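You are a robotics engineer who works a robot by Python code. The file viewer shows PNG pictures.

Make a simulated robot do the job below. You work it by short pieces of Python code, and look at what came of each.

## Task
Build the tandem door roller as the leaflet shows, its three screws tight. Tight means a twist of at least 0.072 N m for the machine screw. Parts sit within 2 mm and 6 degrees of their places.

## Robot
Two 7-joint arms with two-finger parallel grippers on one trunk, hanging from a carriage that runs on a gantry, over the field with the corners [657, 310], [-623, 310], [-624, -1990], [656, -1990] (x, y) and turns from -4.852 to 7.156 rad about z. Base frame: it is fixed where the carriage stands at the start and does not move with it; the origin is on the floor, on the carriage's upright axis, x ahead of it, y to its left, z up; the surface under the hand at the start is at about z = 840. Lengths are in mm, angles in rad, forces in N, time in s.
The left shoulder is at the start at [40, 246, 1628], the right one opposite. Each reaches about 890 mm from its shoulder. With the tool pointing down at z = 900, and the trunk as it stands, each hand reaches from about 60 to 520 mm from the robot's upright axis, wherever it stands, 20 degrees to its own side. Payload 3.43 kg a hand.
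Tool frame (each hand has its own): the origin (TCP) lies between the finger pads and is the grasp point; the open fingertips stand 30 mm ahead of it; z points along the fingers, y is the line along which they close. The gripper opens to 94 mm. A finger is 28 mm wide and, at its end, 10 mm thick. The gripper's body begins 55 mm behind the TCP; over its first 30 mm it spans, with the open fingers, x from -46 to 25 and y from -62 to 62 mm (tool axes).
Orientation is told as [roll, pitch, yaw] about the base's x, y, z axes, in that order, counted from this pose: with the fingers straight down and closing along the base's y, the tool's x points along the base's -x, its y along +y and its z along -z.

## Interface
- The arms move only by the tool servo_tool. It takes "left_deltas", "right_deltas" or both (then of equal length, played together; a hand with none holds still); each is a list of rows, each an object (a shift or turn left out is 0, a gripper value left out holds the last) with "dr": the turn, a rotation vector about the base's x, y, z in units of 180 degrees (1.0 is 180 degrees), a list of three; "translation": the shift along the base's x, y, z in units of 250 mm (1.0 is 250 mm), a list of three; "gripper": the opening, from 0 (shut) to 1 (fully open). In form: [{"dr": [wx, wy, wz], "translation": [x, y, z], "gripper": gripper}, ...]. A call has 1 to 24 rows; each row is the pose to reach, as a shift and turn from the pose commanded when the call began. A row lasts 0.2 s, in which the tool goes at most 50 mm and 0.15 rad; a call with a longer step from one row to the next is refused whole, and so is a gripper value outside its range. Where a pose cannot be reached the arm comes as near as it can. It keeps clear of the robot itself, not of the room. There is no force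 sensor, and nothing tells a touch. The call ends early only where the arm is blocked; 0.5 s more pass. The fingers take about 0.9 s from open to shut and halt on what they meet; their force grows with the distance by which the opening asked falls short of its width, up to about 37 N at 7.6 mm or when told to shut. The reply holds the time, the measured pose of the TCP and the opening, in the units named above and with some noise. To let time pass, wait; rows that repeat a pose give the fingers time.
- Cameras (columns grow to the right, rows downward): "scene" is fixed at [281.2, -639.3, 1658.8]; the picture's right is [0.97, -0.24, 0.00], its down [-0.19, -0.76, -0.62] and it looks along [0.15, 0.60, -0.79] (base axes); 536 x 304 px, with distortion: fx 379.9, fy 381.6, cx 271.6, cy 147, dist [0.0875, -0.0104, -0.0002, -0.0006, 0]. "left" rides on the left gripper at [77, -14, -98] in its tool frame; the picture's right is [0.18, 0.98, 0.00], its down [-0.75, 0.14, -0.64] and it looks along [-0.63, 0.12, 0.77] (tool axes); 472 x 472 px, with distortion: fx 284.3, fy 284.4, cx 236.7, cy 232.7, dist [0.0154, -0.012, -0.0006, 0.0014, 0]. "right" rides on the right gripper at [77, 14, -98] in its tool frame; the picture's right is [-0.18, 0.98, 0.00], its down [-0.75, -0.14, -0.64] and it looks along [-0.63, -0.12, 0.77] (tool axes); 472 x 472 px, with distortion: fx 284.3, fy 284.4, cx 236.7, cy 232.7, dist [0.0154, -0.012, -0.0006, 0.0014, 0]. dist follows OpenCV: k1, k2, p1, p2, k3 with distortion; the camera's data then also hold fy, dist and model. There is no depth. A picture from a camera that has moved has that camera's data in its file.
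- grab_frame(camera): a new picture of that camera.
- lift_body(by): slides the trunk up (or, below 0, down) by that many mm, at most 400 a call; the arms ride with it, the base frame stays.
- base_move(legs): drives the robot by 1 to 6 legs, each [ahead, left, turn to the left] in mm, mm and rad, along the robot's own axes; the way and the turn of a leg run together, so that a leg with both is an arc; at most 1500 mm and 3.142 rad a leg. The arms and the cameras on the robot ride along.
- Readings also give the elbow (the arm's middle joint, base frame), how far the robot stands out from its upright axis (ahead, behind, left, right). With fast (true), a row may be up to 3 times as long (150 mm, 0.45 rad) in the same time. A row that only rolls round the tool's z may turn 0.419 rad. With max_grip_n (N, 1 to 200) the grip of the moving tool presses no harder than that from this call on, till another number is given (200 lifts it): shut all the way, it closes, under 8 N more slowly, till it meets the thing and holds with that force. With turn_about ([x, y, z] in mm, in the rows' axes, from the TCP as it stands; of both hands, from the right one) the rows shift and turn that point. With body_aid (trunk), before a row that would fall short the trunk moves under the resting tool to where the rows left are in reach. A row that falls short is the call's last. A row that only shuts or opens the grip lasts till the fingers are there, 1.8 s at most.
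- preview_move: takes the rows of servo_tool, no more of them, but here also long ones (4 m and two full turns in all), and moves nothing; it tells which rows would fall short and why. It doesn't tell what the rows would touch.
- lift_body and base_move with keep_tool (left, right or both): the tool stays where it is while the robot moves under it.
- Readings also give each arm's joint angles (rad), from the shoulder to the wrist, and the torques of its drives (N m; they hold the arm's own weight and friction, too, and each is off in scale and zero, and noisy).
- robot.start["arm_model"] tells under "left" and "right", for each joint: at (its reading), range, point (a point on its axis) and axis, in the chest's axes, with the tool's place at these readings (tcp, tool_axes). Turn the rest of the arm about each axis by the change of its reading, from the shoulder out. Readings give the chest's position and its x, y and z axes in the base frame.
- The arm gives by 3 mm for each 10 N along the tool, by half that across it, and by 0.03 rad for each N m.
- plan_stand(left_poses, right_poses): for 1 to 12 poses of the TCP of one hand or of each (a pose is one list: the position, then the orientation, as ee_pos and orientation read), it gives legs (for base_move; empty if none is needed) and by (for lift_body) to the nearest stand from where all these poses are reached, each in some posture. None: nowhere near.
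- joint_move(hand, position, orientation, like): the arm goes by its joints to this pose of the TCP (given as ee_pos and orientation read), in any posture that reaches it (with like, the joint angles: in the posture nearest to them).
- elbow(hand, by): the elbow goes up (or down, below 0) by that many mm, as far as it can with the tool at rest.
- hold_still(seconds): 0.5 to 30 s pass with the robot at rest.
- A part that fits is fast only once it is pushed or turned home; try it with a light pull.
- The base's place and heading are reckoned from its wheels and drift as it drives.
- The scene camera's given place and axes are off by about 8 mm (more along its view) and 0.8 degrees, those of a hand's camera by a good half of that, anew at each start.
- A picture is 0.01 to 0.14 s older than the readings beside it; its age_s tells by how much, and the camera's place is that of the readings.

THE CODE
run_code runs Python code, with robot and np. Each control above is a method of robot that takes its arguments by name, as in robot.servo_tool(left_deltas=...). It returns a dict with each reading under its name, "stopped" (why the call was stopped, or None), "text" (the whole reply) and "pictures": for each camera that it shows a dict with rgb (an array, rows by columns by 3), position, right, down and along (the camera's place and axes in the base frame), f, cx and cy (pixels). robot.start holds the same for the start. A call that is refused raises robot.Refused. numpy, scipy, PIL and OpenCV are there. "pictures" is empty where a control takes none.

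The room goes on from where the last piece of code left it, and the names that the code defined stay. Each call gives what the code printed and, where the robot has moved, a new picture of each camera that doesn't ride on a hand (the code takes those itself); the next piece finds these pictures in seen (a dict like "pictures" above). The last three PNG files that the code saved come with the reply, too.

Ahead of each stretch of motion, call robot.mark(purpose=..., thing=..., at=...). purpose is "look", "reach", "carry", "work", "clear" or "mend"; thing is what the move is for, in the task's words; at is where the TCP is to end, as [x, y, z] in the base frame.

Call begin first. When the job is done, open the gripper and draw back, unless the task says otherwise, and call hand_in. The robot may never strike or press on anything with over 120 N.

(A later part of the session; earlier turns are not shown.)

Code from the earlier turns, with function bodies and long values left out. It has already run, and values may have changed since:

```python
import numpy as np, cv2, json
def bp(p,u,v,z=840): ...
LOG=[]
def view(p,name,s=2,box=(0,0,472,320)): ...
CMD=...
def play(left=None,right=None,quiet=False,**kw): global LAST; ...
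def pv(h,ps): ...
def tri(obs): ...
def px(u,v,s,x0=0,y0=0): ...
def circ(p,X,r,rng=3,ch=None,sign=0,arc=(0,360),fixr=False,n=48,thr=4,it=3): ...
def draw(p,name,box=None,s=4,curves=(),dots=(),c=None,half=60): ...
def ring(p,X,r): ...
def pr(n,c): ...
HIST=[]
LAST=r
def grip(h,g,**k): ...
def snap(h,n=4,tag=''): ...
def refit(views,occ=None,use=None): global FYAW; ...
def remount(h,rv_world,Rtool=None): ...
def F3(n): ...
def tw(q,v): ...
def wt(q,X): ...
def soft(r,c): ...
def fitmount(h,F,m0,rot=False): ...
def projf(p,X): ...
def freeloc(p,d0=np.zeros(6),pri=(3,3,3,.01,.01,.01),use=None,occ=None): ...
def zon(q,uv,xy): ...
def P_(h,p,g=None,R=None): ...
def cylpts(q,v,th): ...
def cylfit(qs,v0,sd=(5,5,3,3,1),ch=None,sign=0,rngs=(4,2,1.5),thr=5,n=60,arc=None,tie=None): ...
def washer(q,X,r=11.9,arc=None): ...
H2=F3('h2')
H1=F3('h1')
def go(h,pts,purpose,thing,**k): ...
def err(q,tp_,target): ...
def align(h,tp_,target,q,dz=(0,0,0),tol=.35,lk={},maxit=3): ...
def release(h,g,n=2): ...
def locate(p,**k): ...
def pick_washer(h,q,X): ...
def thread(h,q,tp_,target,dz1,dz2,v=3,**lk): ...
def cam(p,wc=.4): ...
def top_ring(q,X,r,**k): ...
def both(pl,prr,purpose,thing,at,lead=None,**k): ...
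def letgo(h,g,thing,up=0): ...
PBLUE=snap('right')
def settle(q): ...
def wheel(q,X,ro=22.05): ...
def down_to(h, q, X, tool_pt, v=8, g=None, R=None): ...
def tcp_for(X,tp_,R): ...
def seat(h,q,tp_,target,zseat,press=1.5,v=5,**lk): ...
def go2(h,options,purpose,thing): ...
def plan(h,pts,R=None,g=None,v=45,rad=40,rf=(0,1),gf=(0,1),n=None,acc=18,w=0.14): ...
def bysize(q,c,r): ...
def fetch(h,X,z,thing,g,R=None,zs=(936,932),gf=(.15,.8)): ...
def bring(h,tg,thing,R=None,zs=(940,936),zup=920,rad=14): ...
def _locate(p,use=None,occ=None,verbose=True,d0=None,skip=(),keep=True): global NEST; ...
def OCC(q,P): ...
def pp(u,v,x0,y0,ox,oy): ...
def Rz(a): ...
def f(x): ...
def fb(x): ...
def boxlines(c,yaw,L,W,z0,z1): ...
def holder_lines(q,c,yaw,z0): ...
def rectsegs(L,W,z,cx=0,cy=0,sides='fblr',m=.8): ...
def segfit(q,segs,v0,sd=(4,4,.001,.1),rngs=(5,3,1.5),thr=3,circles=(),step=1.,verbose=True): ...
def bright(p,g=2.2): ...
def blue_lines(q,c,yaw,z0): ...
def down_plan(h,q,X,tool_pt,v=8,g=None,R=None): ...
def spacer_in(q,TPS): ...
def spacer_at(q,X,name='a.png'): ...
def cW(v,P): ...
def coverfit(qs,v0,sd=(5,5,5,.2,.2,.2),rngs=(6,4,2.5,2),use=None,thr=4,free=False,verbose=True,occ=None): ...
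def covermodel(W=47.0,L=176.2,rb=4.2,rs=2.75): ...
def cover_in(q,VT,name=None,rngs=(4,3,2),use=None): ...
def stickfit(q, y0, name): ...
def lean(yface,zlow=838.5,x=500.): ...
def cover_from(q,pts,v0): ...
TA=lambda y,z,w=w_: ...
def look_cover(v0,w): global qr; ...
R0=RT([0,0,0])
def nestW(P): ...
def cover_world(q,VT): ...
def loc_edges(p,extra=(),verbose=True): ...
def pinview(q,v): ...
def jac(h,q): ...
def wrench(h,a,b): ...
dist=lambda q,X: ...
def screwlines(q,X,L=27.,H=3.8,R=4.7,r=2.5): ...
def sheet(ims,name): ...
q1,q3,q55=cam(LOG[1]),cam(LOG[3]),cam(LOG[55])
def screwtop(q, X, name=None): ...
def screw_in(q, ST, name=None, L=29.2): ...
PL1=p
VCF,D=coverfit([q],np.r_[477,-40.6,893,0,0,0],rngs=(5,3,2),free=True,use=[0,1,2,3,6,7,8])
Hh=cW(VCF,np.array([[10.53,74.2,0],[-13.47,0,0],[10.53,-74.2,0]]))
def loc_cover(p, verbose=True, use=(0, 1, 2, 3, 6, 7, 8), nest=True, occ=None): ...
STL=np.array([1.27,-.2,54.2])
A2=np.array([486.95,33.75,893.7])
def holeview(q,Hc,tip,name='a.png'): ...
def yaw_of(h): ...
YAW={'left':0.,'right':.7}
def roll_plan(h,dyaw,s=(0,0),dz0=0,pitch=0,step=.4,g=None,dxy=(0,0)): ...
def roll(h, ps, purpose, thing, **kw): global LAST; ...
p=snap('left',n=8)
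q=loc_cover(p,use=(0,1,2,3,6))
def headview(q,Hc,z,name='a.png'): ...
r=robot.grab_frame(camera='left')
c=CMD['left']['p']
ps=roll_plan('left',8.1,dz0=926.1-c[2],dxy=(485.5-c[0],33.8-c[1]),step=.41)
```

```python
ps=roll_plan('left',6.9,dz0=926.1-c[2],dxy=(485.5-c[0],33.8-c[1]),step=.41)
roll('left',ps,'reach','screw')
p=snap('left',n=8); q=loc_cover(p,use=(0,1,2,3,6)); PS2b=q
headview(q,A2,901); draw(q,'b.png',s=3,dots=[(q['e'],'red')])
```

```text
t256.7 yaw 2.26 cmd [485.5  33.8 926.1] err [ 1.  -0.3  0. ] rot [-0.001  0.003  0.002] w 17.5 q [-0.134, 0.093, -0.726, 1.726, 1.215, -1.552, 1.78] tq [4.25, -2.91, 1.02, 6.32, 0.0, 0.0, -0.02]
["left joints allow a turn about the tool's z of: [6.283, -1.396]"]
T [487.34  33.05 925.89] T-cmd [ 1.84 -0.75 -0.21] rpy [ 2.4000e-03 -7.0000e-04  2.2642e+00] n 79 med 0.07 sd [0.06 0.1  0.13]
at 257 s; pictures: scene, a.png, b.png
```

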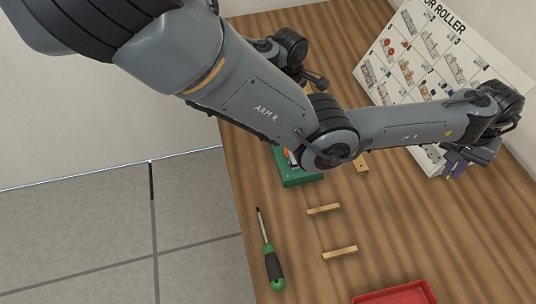

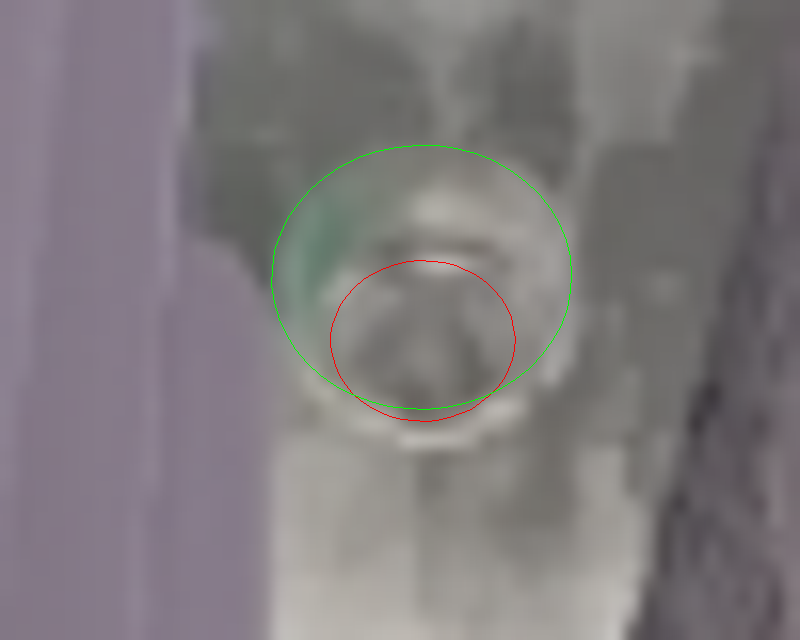

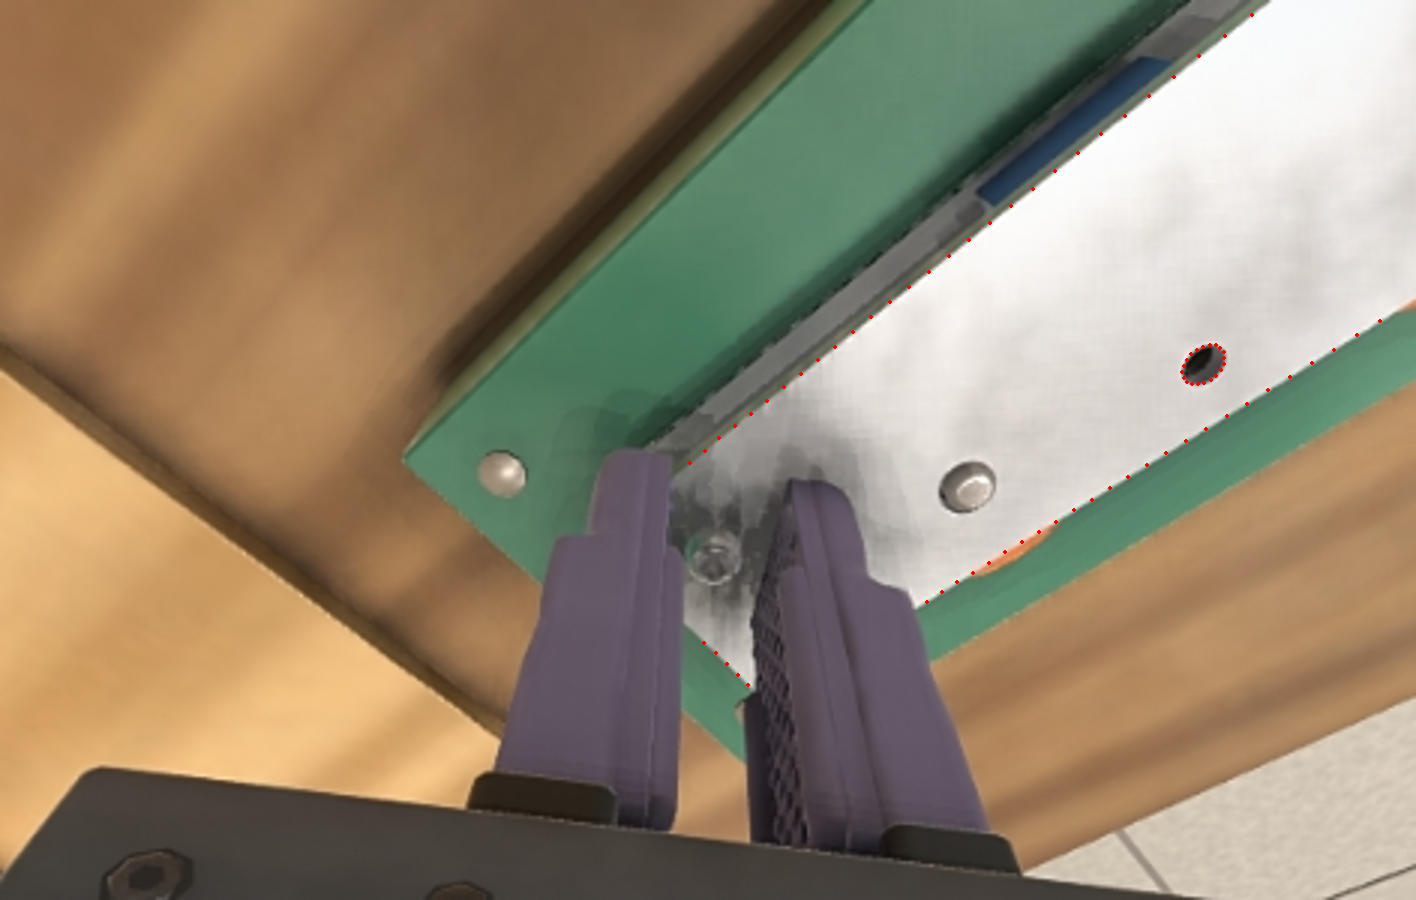

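```python
c=CMD['left']['p']+[-.3,.4,.7]
robot.mark(purpose='work',thing='screw',at=[float(x) for x in c])
play(left=[P_('left',c),P_('left',c,0)],max_grip_n=15)
p=snap('left',n=6); qa=loc_cover(p,use=(0,1,2,3,6)); headview(qa,A2,901,'c.png')
ps=roll_plan('left',-2*np.pi,dz0=-.3,pitch=.8,step=.41)
roll('left',ps,'work','screw')
p=snap('left',n=6); qb=loc_cover(p,use=(0,1,2,3,6)); headview(qb,A2,901,'b.png')
grip('left',.18)
p=snap('left',n=8); q=loc_cover(p,use=(0,1,2,3,6)); PS2c=q
headview(q,A2,901)
```

```text
t257.9 left cmd [485.2  34.2 926.8] err [ 1.2 -0.7  0.6] rot [-0.001  0.003 -0.   ] w 8.3 q [-0.131, 0.098, -0.731, 1.728, 1.218, -1.557, 1.782] chest 1489.9
T [487.12  33.23 926.64] T-cmd [ 1.92 -0.97 -0.16] rpy [ 2.8000e-03 -1.2000e-03  2.2614e+00] n 75 med 0.06 sd [0.07 0.1  0.2 ]
t261.7 yaw -4.02 cmd [485.2  34.2 925.7] err [-0.4 -0.7  0. ] rot [ 0.002 -0.002 -0.003] w 8.1 q [-0.145, 0.063, -0.272, 1.721, -1.25, -1.552, -2.494] tq [5.32, -1.85, 0.76, 6.08, 0.04, -0.03, -0.02]
["left joints allow a turn about the tool's z of: [0.698, -6.283]"]
T [487.09  33.14 925.9 ] T-cmd [ 1.89 -1.06  0.2 ] rpy [-1.7000e-03 -1.4000e-03  2.2557e+00] n 74 med 0.07 sd [0.08 0.1  0.2 ]
t262.4 left cmd [485.2  34.2 925.7] err [-0.4 -0.7  0. ] rot [ 0.002 -0.002 -0.003] w 17.5 q [-0.145, 0.063, -0.272, 1.721, -1.251, -1.55, -2.492] chest 1490.0
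T [487.09  33.12 925.89] T-cmd [ 1.89 -1.08  0.19] rpy [-2.0000e-03 -1.3000e-03  2.2541e+00] n 78 med 0.06 sd [0.07 0.1  0.13]
at 262 s; pictures: scene, c.png, b.png, a.png
```

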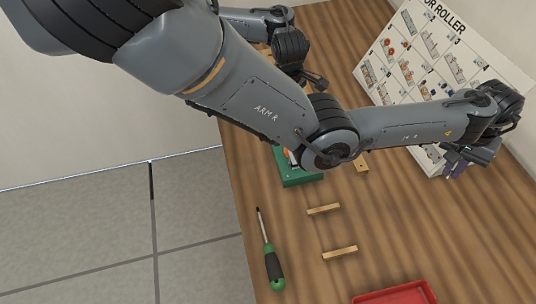

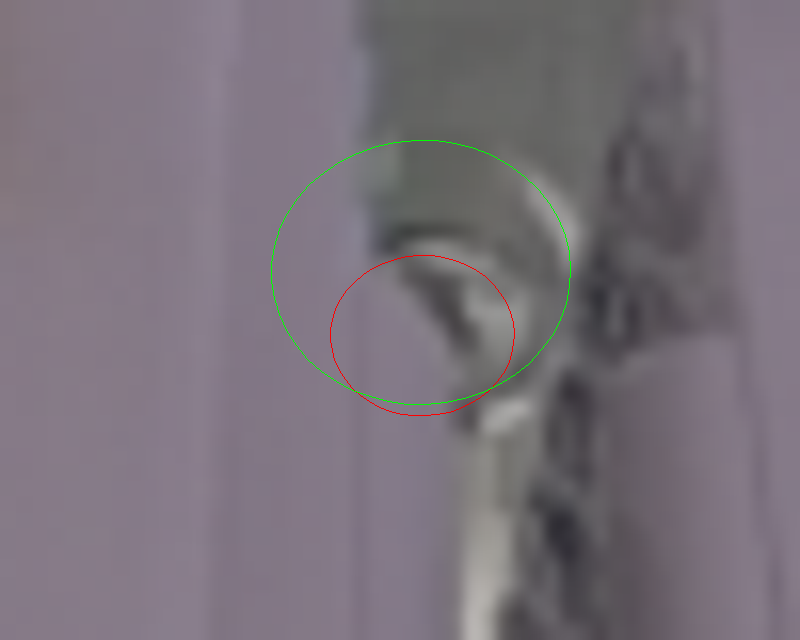

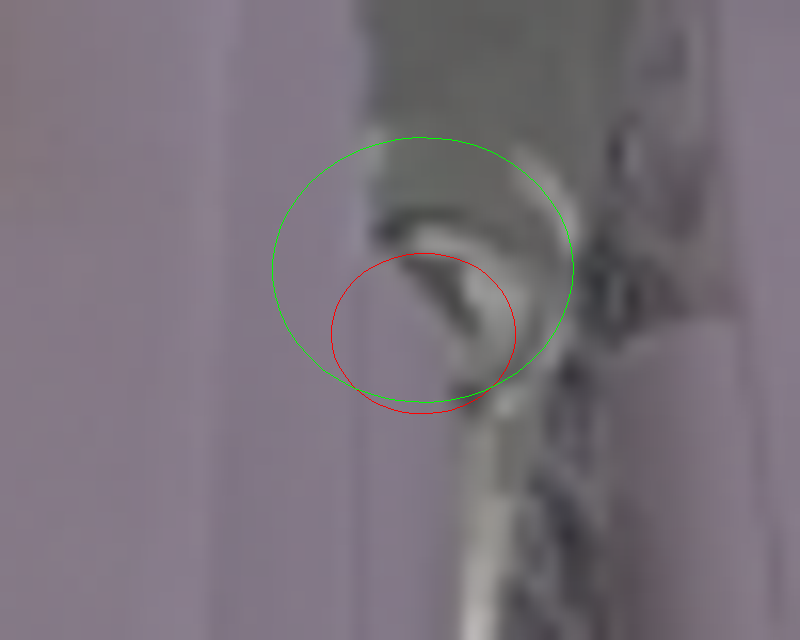

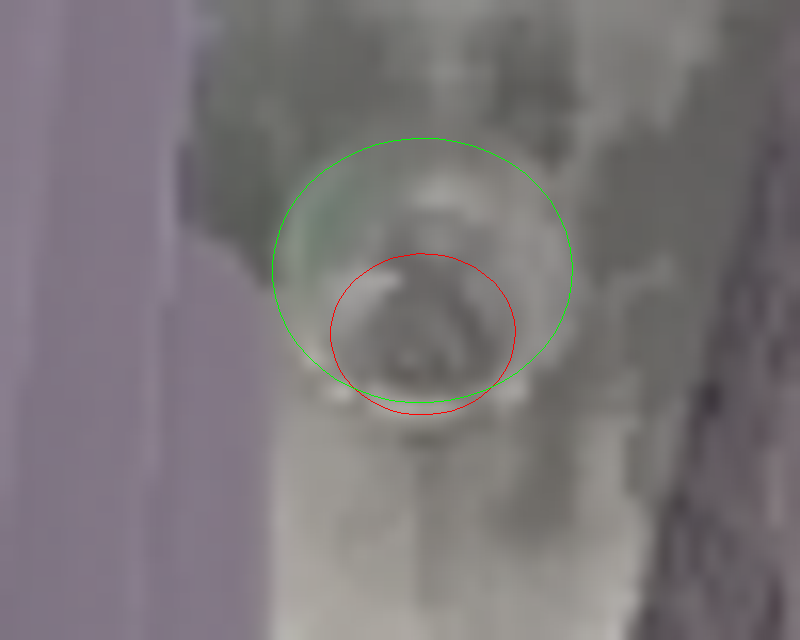

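```python
def cycle(h,back,fwd,z0,z1,F=15,xy=None,gopen=.18,use=(0,1,2,3,6),opening=True,pics=None):
    c=CMD[h]['p']; dxy=(0,0) if xy is None else (xy[0]-c[0],xy[1]-c[1])
    if back:
        roll(h,roll_plan(h,back,dz0=z0-c[2],dxy=dxy,step=.41),'reach','screw')
    robot.mark(purpose='work',thing='screw',at=[float(x) for x in CMD[h]['p']])
    grip(h,0,max_grip_n=F); print('   tq',HIST[-1]['tq'])
    roll(h,roll_plan(h,-fwd,pitch=(CMD[h]['p'][2]-z1)*2*np.pi/fwd,step=.41),'work','screw')
    if pics: q=loc_cover(snap(h,n=6),use=use); headview(q,pics[0],pics[1],'b.png')
    if opening:
        grip(h,gopen); print('   tq',HIST[-1]['tq'])
    return loc_cover(snap(h,n=8),use=use)
q=cycle('left',6.9,6.9,926.2,925.3,xy=(485.2,34.3),pics=(A2,900)); headview(q,A2,900)
```

```text
t266.4 yaw 2.88 cmd [485.2  34.3 926.2] err [0.1 0.3 0.6] rot [-0.003  0.002  0.006] w 17.5 q [-0.136, 0.099, -0.73, 1.735, 1.213, -1.557, 2.405] tq [4.65, -1.96, 0.85, 6.46, 0.14, 0.0, 0.04]
["left joints allow a turn about the tool's z of: [6.283, -0.873]"]
t267.8 left cmd [485.2  34.3 926.2] err [ 0.  -0.1  0.6] rot [-0.003  0.002  0.006] w 8.1 q [-0.136, 0.099, -0.73, 1.735, 1.215, -1.555, 2.405] chest 1489.2
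   tq [ 3.97 -2.74  0.68  6.61  0.03  0.08  0.02]
t271.9 yaw -4.02 cmd [485.2  34.3 925.3] err [-0.5 -0.7  1.6] rot [ 0.004  0.005 -0.001] w 8.1 q [-0.145, 0.058, -0.267, 1.716, -1.25, -1.555, -2.501] tq [6.61, -1.79, 0.66, 6.27, 0.21, 0.13, 0.08]
["left joints allow a turn about the tool's z of: [0.698, -6.283]"]
T [486.72  33.53 925.66] T-cmd [ 1.52 -0.77  0.36] rpy [ 4.00e-04 -5.90e-03  2.26e+00] n 75 med 0.09 sd [0.08 0.1  0.2 ]
t272.8 left cmd [485.2  34.3 925.3] err [-0.2 -0.6  1.7] rot [ 0.002 -0.005 -0.002] w 17.1 q [-0.141, 0.075, -0.284, 1.721, -1.241, -1.539, -2.487] chest 1490.1
   tq [ 5.25 -0.86  1.09  6.39  0.06  0.09  0.1 ]
T [487.2   33.6  925.74] T-cmd [ 2.   -0.7   0.44] rpy [-5.3000e-03  1.0000e-03  2.2605e+00] n 79 med 0.08 sd [0.07 0.1  0.13]
at 273 s; pictures: scene, b.png, a.png
```

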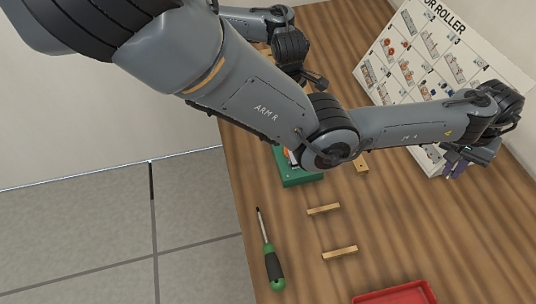

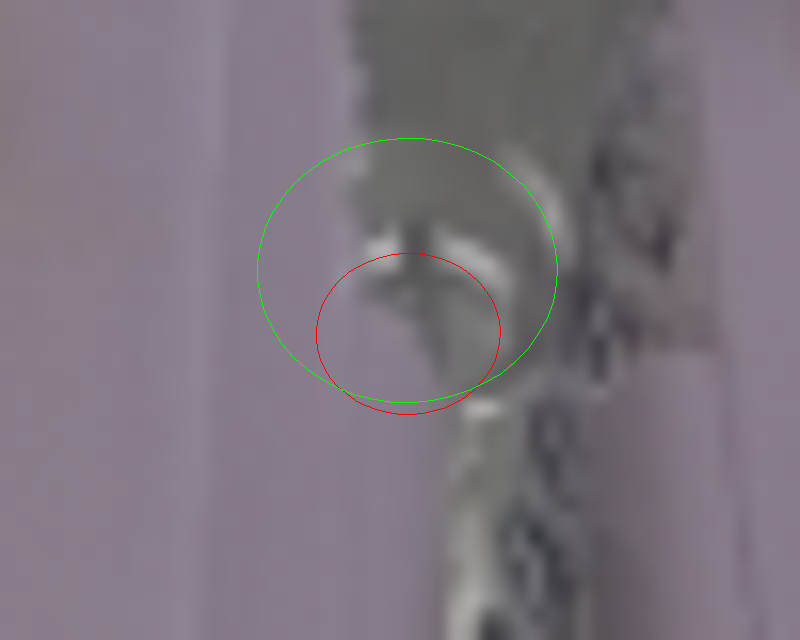

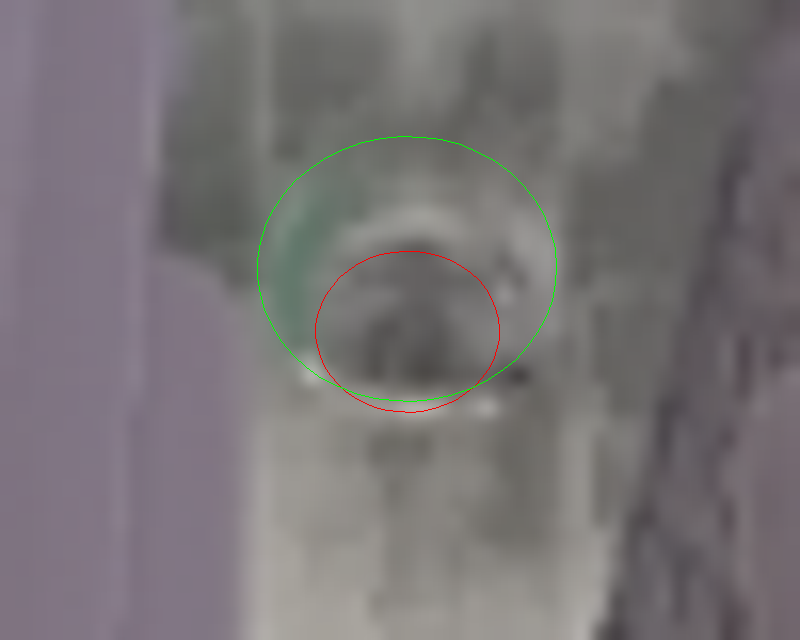

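```python
q=cycle('left',6.9,6.9,925.7,925.0,xy=(485.2,34.3),pics=(A2,899)); headview(q,A2,899)
```

```text
t276.8 yaw 2.88 cmd [485.2  34.3 925.7] err [-0.5 -0.7  1. ] rot [ 0.003 -0.002  0.003] w 17.1 q [-0.136, 0.093, -0.726, 1.724, 1.211, -1.548, 2.402] tq [4.05, -2.33, 1.08, 6.46, 0.0, 0.03, -0.03]
["left joints allow a turn about the tool's z of: [6.283, -0.873]"]
t277.7 left cmd [485.2  34.3 925.7] err [ 0.6 -1.7 -0.7] rot [ 0.003 -0.002  0.005] w 8.3 q [-0.133, 0.093, -0.728, 1.723, 1.215, -1.548, 2.402] chest 1489.8
   tq [ 4.03 -2.58  0.84  6.49  0.09  0.01  0.02]
t281.7 yaw -4.02 cmd [485.2  34.3 925. ] err [ 0.  -0.3  1.1] rot [-0.002 -0.    -0.   ] w 8.3 q [-0.15, 0.066, -0.274, 1.723, -1.22, -1.545, -2.522] tq [5.01, -1.54, 1.38, 6.17, 0.12, -0.34, 0.05]
["left joints allow a turn about the tool's z of: [0.698, -6.283]"]
T [486.93  34.3  925.32] T-cmd [ 1.73 -0.    0.32] rpy [1.4000e-03 2.0000e-04 2.2722e+00] n 74 med 0.06 sd [0.07 0.1  0.2 ]
t282.5 left cmd [485.2  34.3 925. ] err [ 0.   0.1 -0.5] rot [-0.001  0.001 -0.   ] w 17.0 q [-0.15, 0.066, -0.271, 1.724, -1.222, -1.545, -2.522] chest 1490.0
   tq [ 4.74 -1.91  0.59  6.43  0.13 -0.06  0.09]
T [487.15  35.49 925.37] T-cmd [1.95 1.19 0.37] rpy [1.00e-03 0.00e+00 2.27e+00] n 78 med 0.08 sd [0.07 0.1  0.13]
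at 282 s; pictures: scene, b.png, a.png
```

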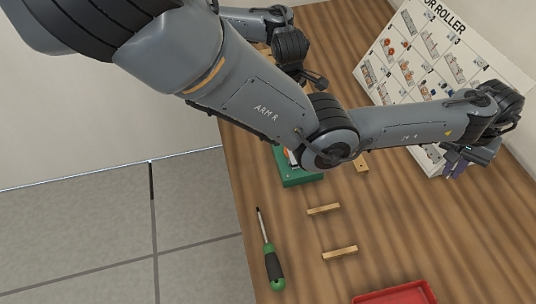

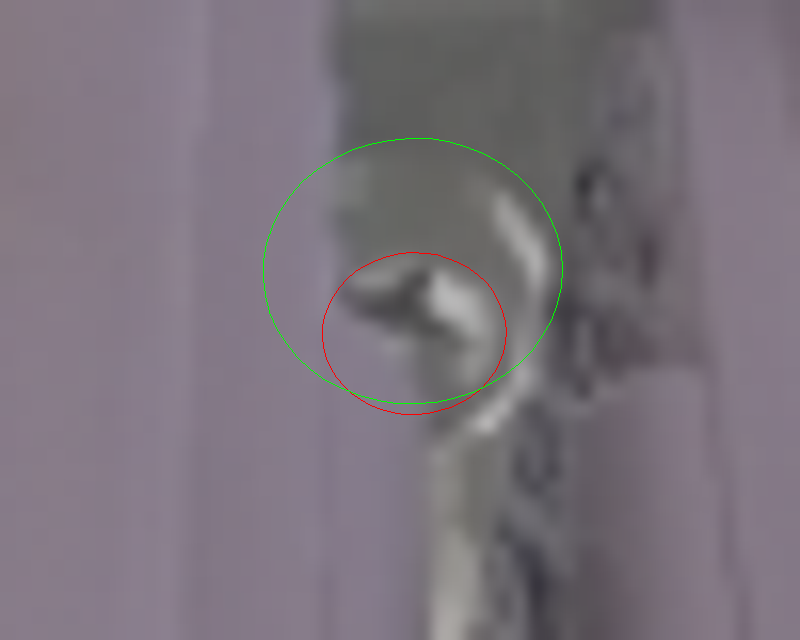

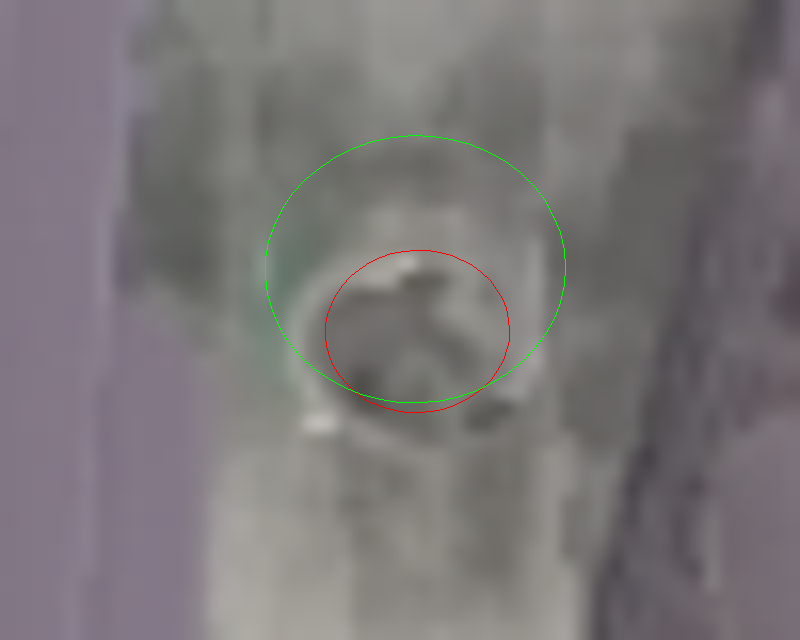

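```python
qA=loc_cover(snap('left',n=12),use=(0,1,2,3,6))
roll('left',roll_plan('left',np.pi,dz0=.7,step=.41),'reach','screw')
qB=loc_cover(snap('left',n=12),use=(0,1,2,3,6))
def enh(q,X,half=18,s=22,curves=()):
    u=projf(q,X)[0]; x0,y0=int(u[0]-half),int(u[1]-half); a=q['rgbf'][y0:y0+2*half,x0:x0+2*half]
    g=a.mean(-1); lo,hi=np.percentile(g[half//2:-half//2,half//2:-half//2],[.5,99.5]); o=dict(q); o['rgb']=np.clip((q['rgbf']-lo)/(hi-lo)*230+12,0,255).astype(np.uint8)
    print('origin',x0,y0,'scale',s); return draw(o,None,box=(x0,y0,x0+2*half,y0+2*half),s=s,curves=curves)
X=np.array([*A2[:2],899.5])
sheet([enh(q_,X,curves=[(ring(q_,X,2.8),'red')]) for q_ in (qA,qB)],'a.png')
draw(qB,'b.png',s=3,dots=[(qB['e'],'red')])
```

```text
T [487.15  35.49 925.37] T-cmd [1.95 1.19 0.37] rpy [ 1.10e-03 -0.00e+00  2.27e+00] n 78 med 0.08 sd [0.07 0.1  0.13]
t284.7 yaw -0.88 cmd [485.2  34.3 925.7] err [-0.1 -0.9  0.9] rot [-0.001  0.001  0.004] w 17.0 q [-0.25, 0.143, -0.531, 1.833, 0.19, -1.546, -0.517] tq [3.21, -1.16, 0.45, 7.05, -0.02, -0.12, -0.04]
["left joints allow a turn about the tool's z of: [3.84, -4.538]"]
T [486.44  34.87 926.11] T-cmd [1.24 0.57 0.41] rpy [-0.003 -0.001 -0.866] n 81 med 0.09 sd [0.07 0.06 0.17]
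origin 222 165 scale 22
origin 218 168 scale 22
at 285 s; pictures: scene, a.png, b.png
```

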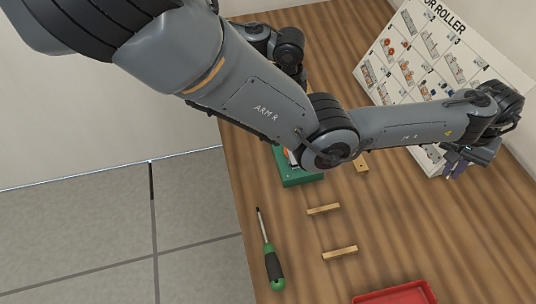

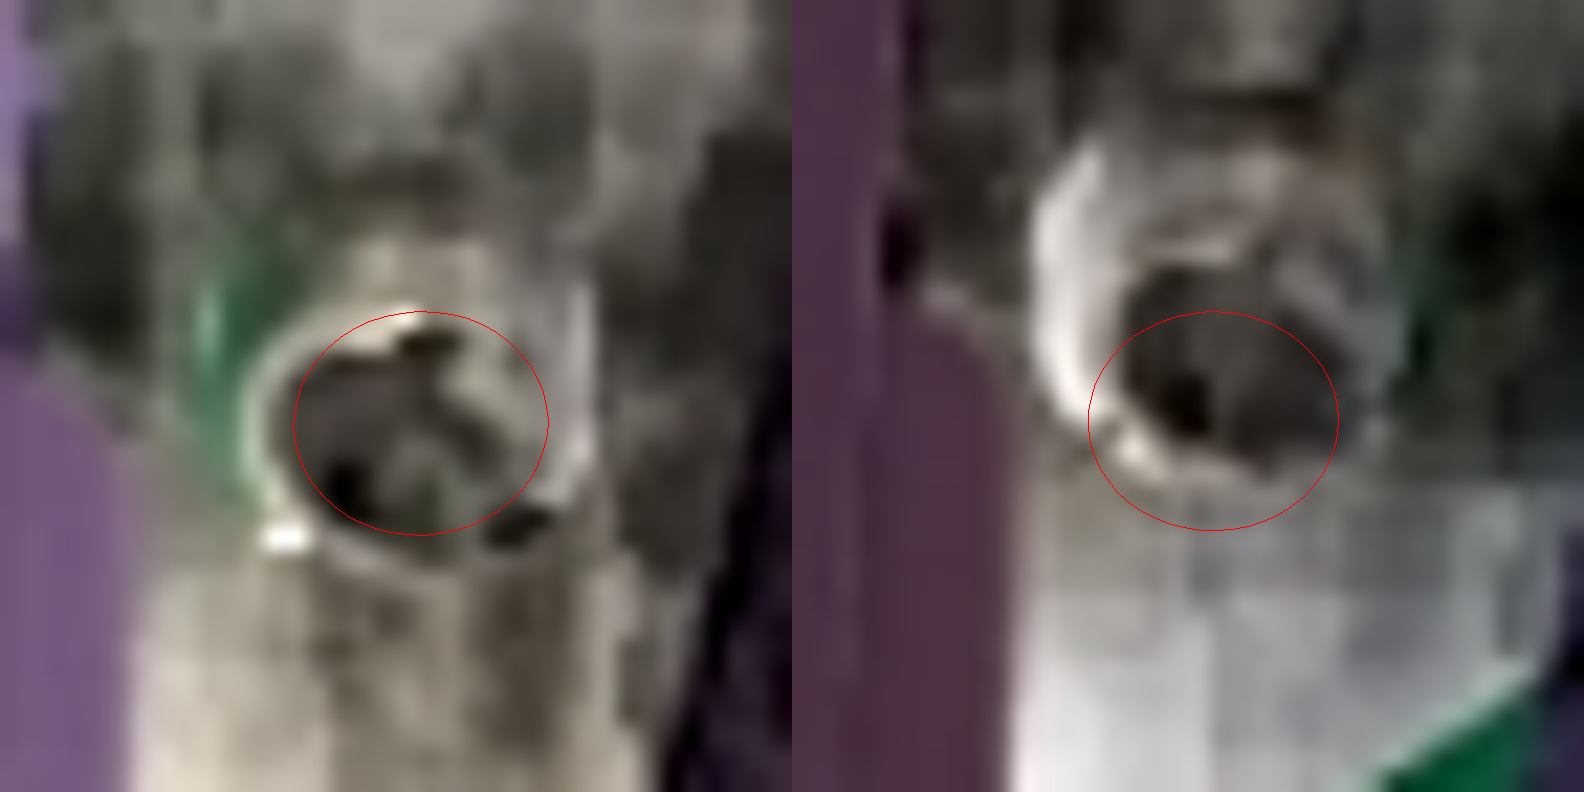

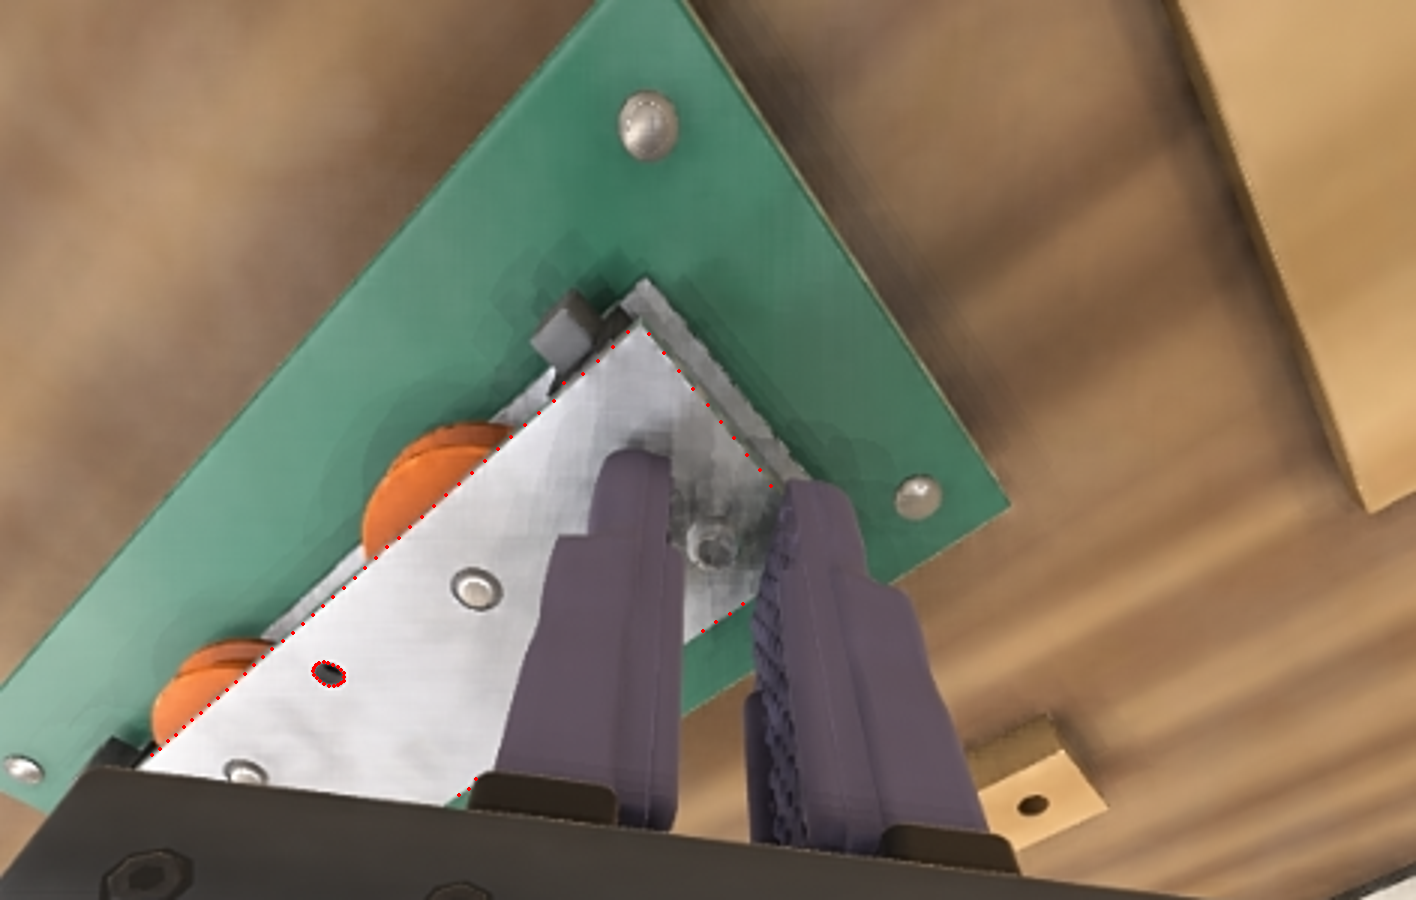

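```python
def ztri(obs):
    X,r=tri(obs); print('head top',X.round(2),r); return X
Xs=ztri([(qA,*px(398,445,22,222,165)),(qB,*px(443,355,22,218,168))])
for p_ in (LOG[-1],):
    q_=locate(p_,skip=('s0','s1','s2','pf'),keep=True)
    v_,D=coverfit([q_],VCF,rngs=(3,2),free=True,use=[0,1,2,3,6])
    for Hp in (H1,H2):
        c=circ(q_,[Hp[0],Hp[1],895.2],2.6,ch=[1,1,1],sign=-1); pr('pin',c)
    print('screw',bp(q_,*px(443,355,22,218,168),Xs[2]))
draw(q_,'b.png',s=4,box=(40,60,320,280),dots=[(e[2],'red') for e in q_['E']]+[(D[0][2],'blue')])
```

```text
head top [486.39  34.83 898.45] [0.0, 0.0]
loc T [486.64  33.46 926.08] T-cmd [ 1.44 -0.84  0.38] rpy [-2.000e-03 -5.000e-04 -8.766e-01] med 0.09 n 65 sd [0.15 0.12 0.2 ] nest [-0.057 -0.684 -0.   ] r1 r2 pn pl ff 
cover [476.03 -41.38 893.67] rpy [-0.0051 -0.0065 -0.0116] dims [ 46.93 176.06   4.2    2.8 ] sd [0.171 0.601 0.571 0.006 0.01  0.001] med 0.06 [82]
pin [467.23 -76.11 895.2 ] r 2.87 med 0.08 n 48
pin [467.54  -4.54 895.2 ] r 2.99 med 0.05 n 48
screw [486.58411006  33.45236018 898.44866418]
at 285 s; pictures: b.png
```

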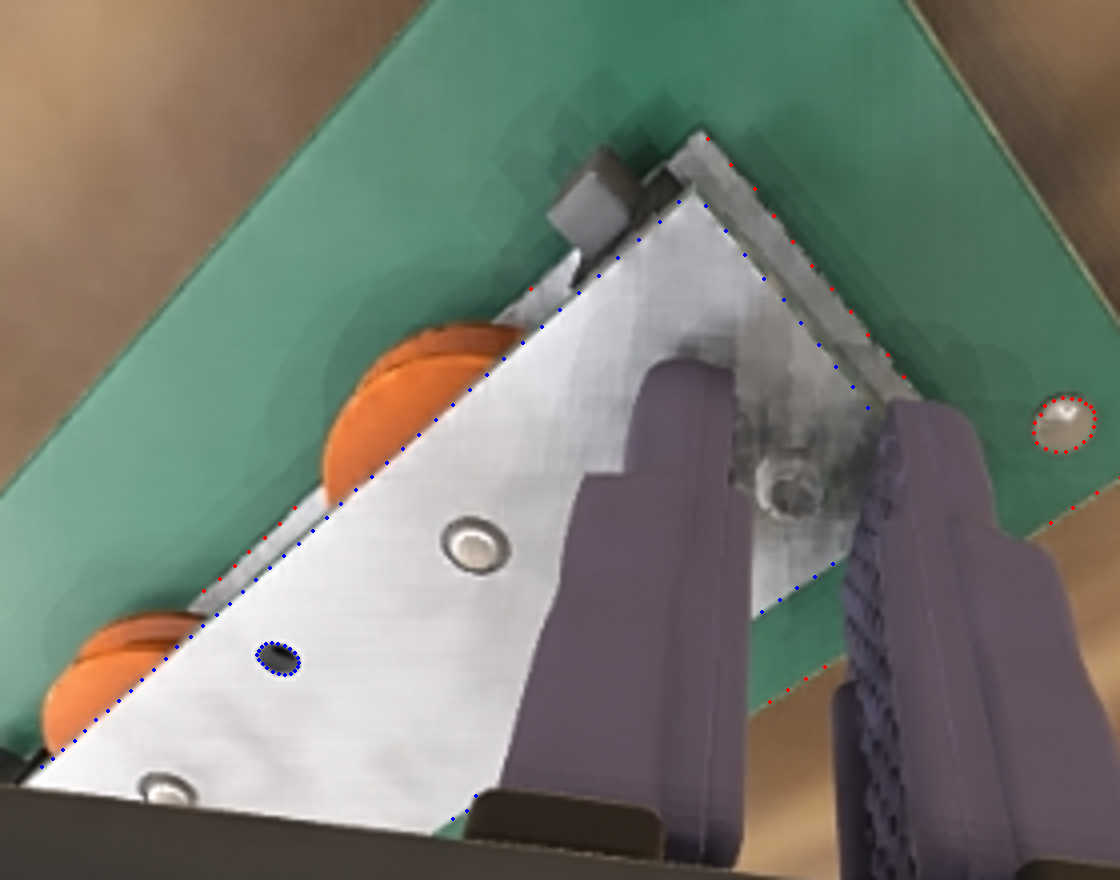

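```python
qL=locate(PL1,skip=('s0','s1','s2','pf'),keep=False,verbose=False)
iR=[p_['id'] for p_ in LOG if p_['cam']=='right' and abs(p_['tcp'][2]-931)<2 and abs(p_['tcp'][1]+42)<3]; print(iR)
qR=loc_edges(LOG[iR[0]],verbose=False)
ims=[]
for q_,c_ in ((qL,px(235,765,3)),(qR,px(1395,560,3)),(q3,projf(q3,[622,-88,872])[0]),(cam(PBLUE),projf(cam(PBLUE),[622,-88,872])[0])):
    x0=int(np.clip(c_[0]-22,0,428)); y0=int(np.clip(c_[1]-22,0,428)); print(x0,y0); ims.append(draw(q_,None,box=(x0,y0,x0+44,y0+44),s=10))
sheet(ims,'a.png')
```

```text
[143]
56 232
428 164
207 149
428 21
at 285 s; pictures: a.png
```

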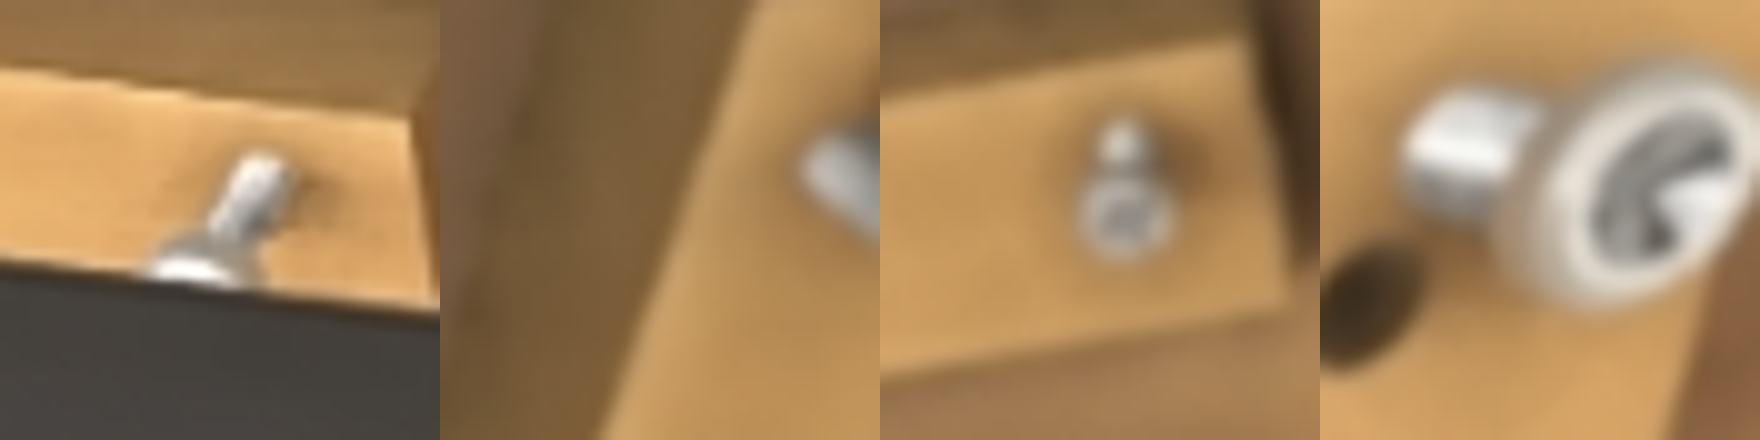

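```python
qP=cam(PBLUE)
print(tri([(qL,*px(260,182,10,56,232)),(qR,*px(397,172,10,428,164)),(q3,*px(245,145,10,207,149)),(qP,*px(132,152,10,428,21))]))
Xc,r=tri([(q3,*px(245,218,10,207,149)),(qP,*px(345,188,10,428,21))]); print(Xc,r)
SRC=Xc.copy()
c=CMD['left']['p']
pts=[[c[0],c[1],950],[SRC[0]-2,SRC[1],946],[SRC[0]-2,SRC[1],SRC[2]+42]]
ps=plan('left',pts,R=R0,rf=(.1,.85),rad=10,g=.24,gf=(.2,.7),acc=10,v=35); print(len(ps),pv('left',ps))
print(pv('left',plan('left',pts+[[SRC[0],SRC[1],SRC[2]+25]],R=R0,rf=(.1,.85),rad=10)))
print(LAST['right_elbow'],LAST['left_elbow'])
```

```text
(array([620.86689714, -86.52037462, 859.10660277]), [0.9, 1.4, 1.2, 0.8])
[620.24889892 -86.18389354 873.76378409] [0.2, 0.2]
12 every row is in reach
every row is in reach
[436.8, -303.2, 1219.9] [176.5, 209.4, 1159.4]
at 285 s; pictures: scene
```

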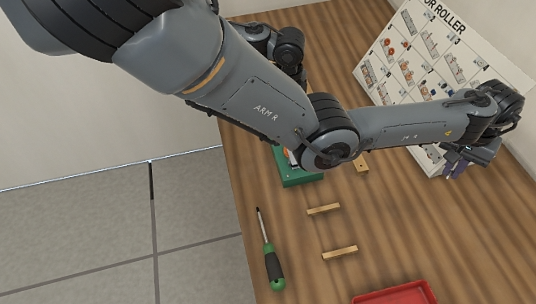

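```python
go('left',[[c[0],c[1],950],[SRC[0]-2,SRC[1],946],[SRC[0]-2,SRC[1],926]],'reach','screw',R=R0,rf=(.1,.85),rad=10,g=.24,gf=(.2,.7),acc=10,v=35); YAW['left']=0.
ql=cam(snap('left',n=8)); PSRC=ql
view(ql,'b.png',s=3); u=projf(ql,SRC)[0]; print(u)
draw(ql,'a.png',s=14,box=(int(u[0])-30,int(u[1])-35,int(u[0])+30,int(u[1])+25),curves=screwlines(ql,SRC,14.7))
```

```text
t288.4 left cmd [618.2 -86.2 926. ] err [-0.6  1.1  0.7] rot [-0.005 -0.     0.002] w 23.9 q [0.188, -0.162, -0.607, 1.265, 0.33, -1.506, 0.304] chest 1489.0
[236.01568646 165.26109972]
at 288 s; pictures: scene, b.png, a.png
```

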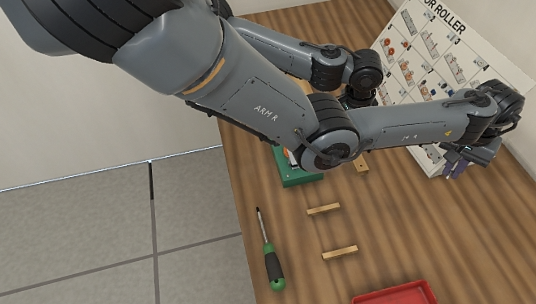

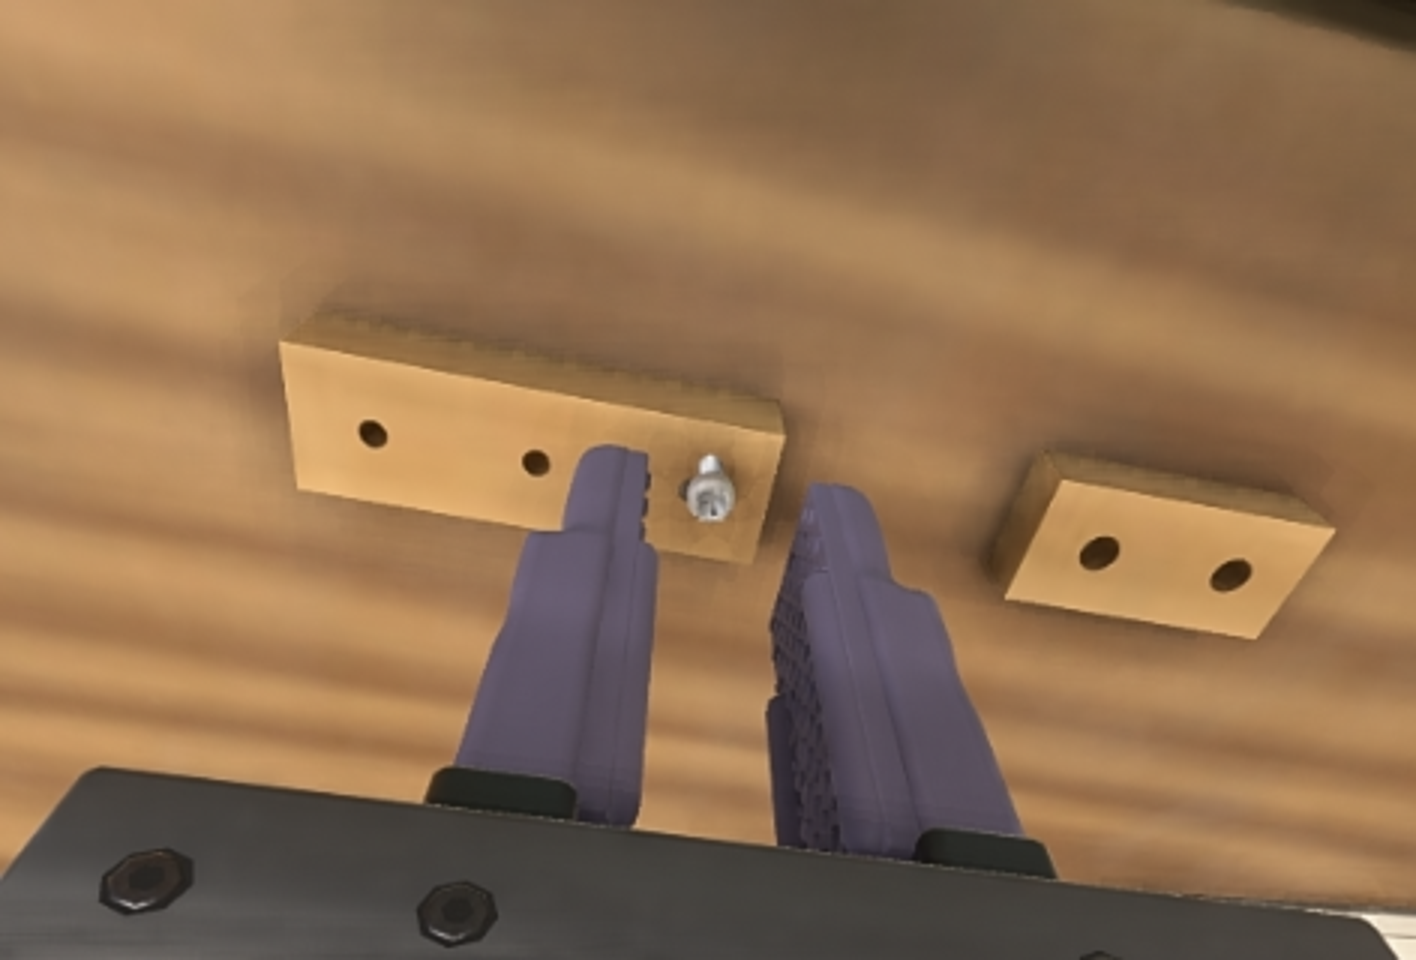

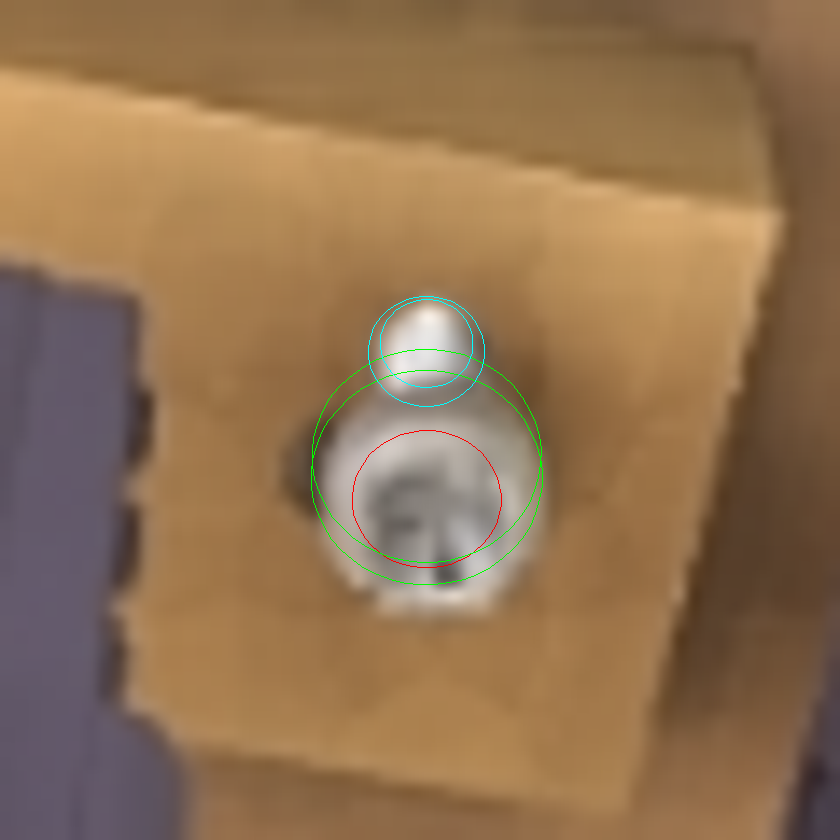

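```python
print('head',*tri([(ql,*px(436,526,14,206,130)),(qP,*px(345,188,10,428,21))]))
print('head',*tri([(ql,*px(436,526,14,206,130)),(qP,*px(345,188,10,428,21)),(q3,*px(245,218,10,207,149))]))
print('foot',*tri([(ql,*px(428,350,14,206,130)),(qP,*px(135,152,10,428,21)),(qL,*px(260,182,10,56,232)),(qR,*px(397,172,10,428,164))]))
print('holes',*tri([(ql,*px(536,462,3)),(qL,*px(131,746,3)),(qR,*px(1383,659,3))]),*tri([(ql,*px(373,433,3)),(qL,*px(17,733,3)),(qR,*px(1344,752,3))]))
print('head dia if z=',[(z,round((545-322)/14/284.3*dist(ql,bp(ql,*px(436,505,14,206,130),z-2.5)),2)) for z in (868,874,880,888)])
print(qP['position'],qP['cam'])
for z in (855,857,859,861): print(z,bp(qP,*px(45,305,10,428,21),z).round(1))
```

```text
head [620.81344917 -85.81617245 873.86498038] [0.4, 0.4]
head [620.49073127 -86.01272445 873.98566861] [0.7, 0.2, 0.6]
foot [621.01339898 -86.35563123 859.28800141] [0.6, 0.9, 0.7, 1.1]
holes [ 627.62442426 -120.60874721  858.19402255] [0.7, 1.0, 1.3] [ 627.67537297 -152.55434267  858.20592486] [0.7, 1.1, 1.3]
head dia if z= [(868, np.float64(9.5)), (874, np.float64(9.13)), (880, np.float64(8.77)), (888, np.float64(8.28))]
[ 589.47610667 -175.75206327 1020.59783153] right
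855 [627.  -87.5 855. ]
857 [626.6 -88.6 857. ]
859 [626.1 -89.6 859. ]
861 [625.7 -90.7 861. ]
at 288 s; pictures: none, as the robot has not moved
```

```python
XC_=screwtop(ql,np.array([620.8,-85.8,873.9])); print(wt(ql,XC_))
robot.mark(purpose='reach',thing='screw',at=[621,-86,899])
down_to('left',ql,XC_,[0.3,0,24.6],v=9,g=.19)
ql=cam(snap('left',n=6)); XC2=screwtop(ql,XC_,'a.png'); t=wt(ql,XC2); print(t)
assert abs(t[1])<1.6
grip('left',0,max_grip_n=15)
ql=cam(snap('left',n=6)); draw(ql,'b.png',s=12,half=32,c=projf(ql,XC2-[0,0,10])[0]); print(HIST[-1]['tq'])
```

```text
cyl [621.34 -85.84 872.   870.2    4.64] sd [0.04 0.05 0.01 0.01 0.01] med 0.22 [56]
recess [621.24 -85.75 873.9 ] head [621.34 -85.84]
[-3.61100431  0.12871498 52.24506674]
t290.3 left cmd [622.2 -86.3 898.4] err [ 0.1 -1.5  0.6] rot [0.001 0.    0.001] w 18.3 q [0.215, -0.164, -0.572, 1.157, 0.127, -1.426, 0.473] chest 1489.0
cyl [621.27 -85.43 872.   870.2    4.66] sd [0.04 0.03 0.01 0.01 0.01] med 0.13 [58]
recess [621.14 -85.46 873.9 ] head [621.27 -85.43]
[ 1.157625    1.34755475 24.99980533]
t291.3 left cmd [622.2 -86.3 898.4] err [-0.7  0.9  0.6] rot [ 0.005 -0.003  0.004] w 8.7 q [0.216, -0.161, -0.576, 1.157, 0.131, -1.426, 0.475] chest 1489.0
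[11.32 -6.75  0.48  7.36  0.04 -0.06  0.02]
at 291 s; pictures: scene, a.png, b.png
```

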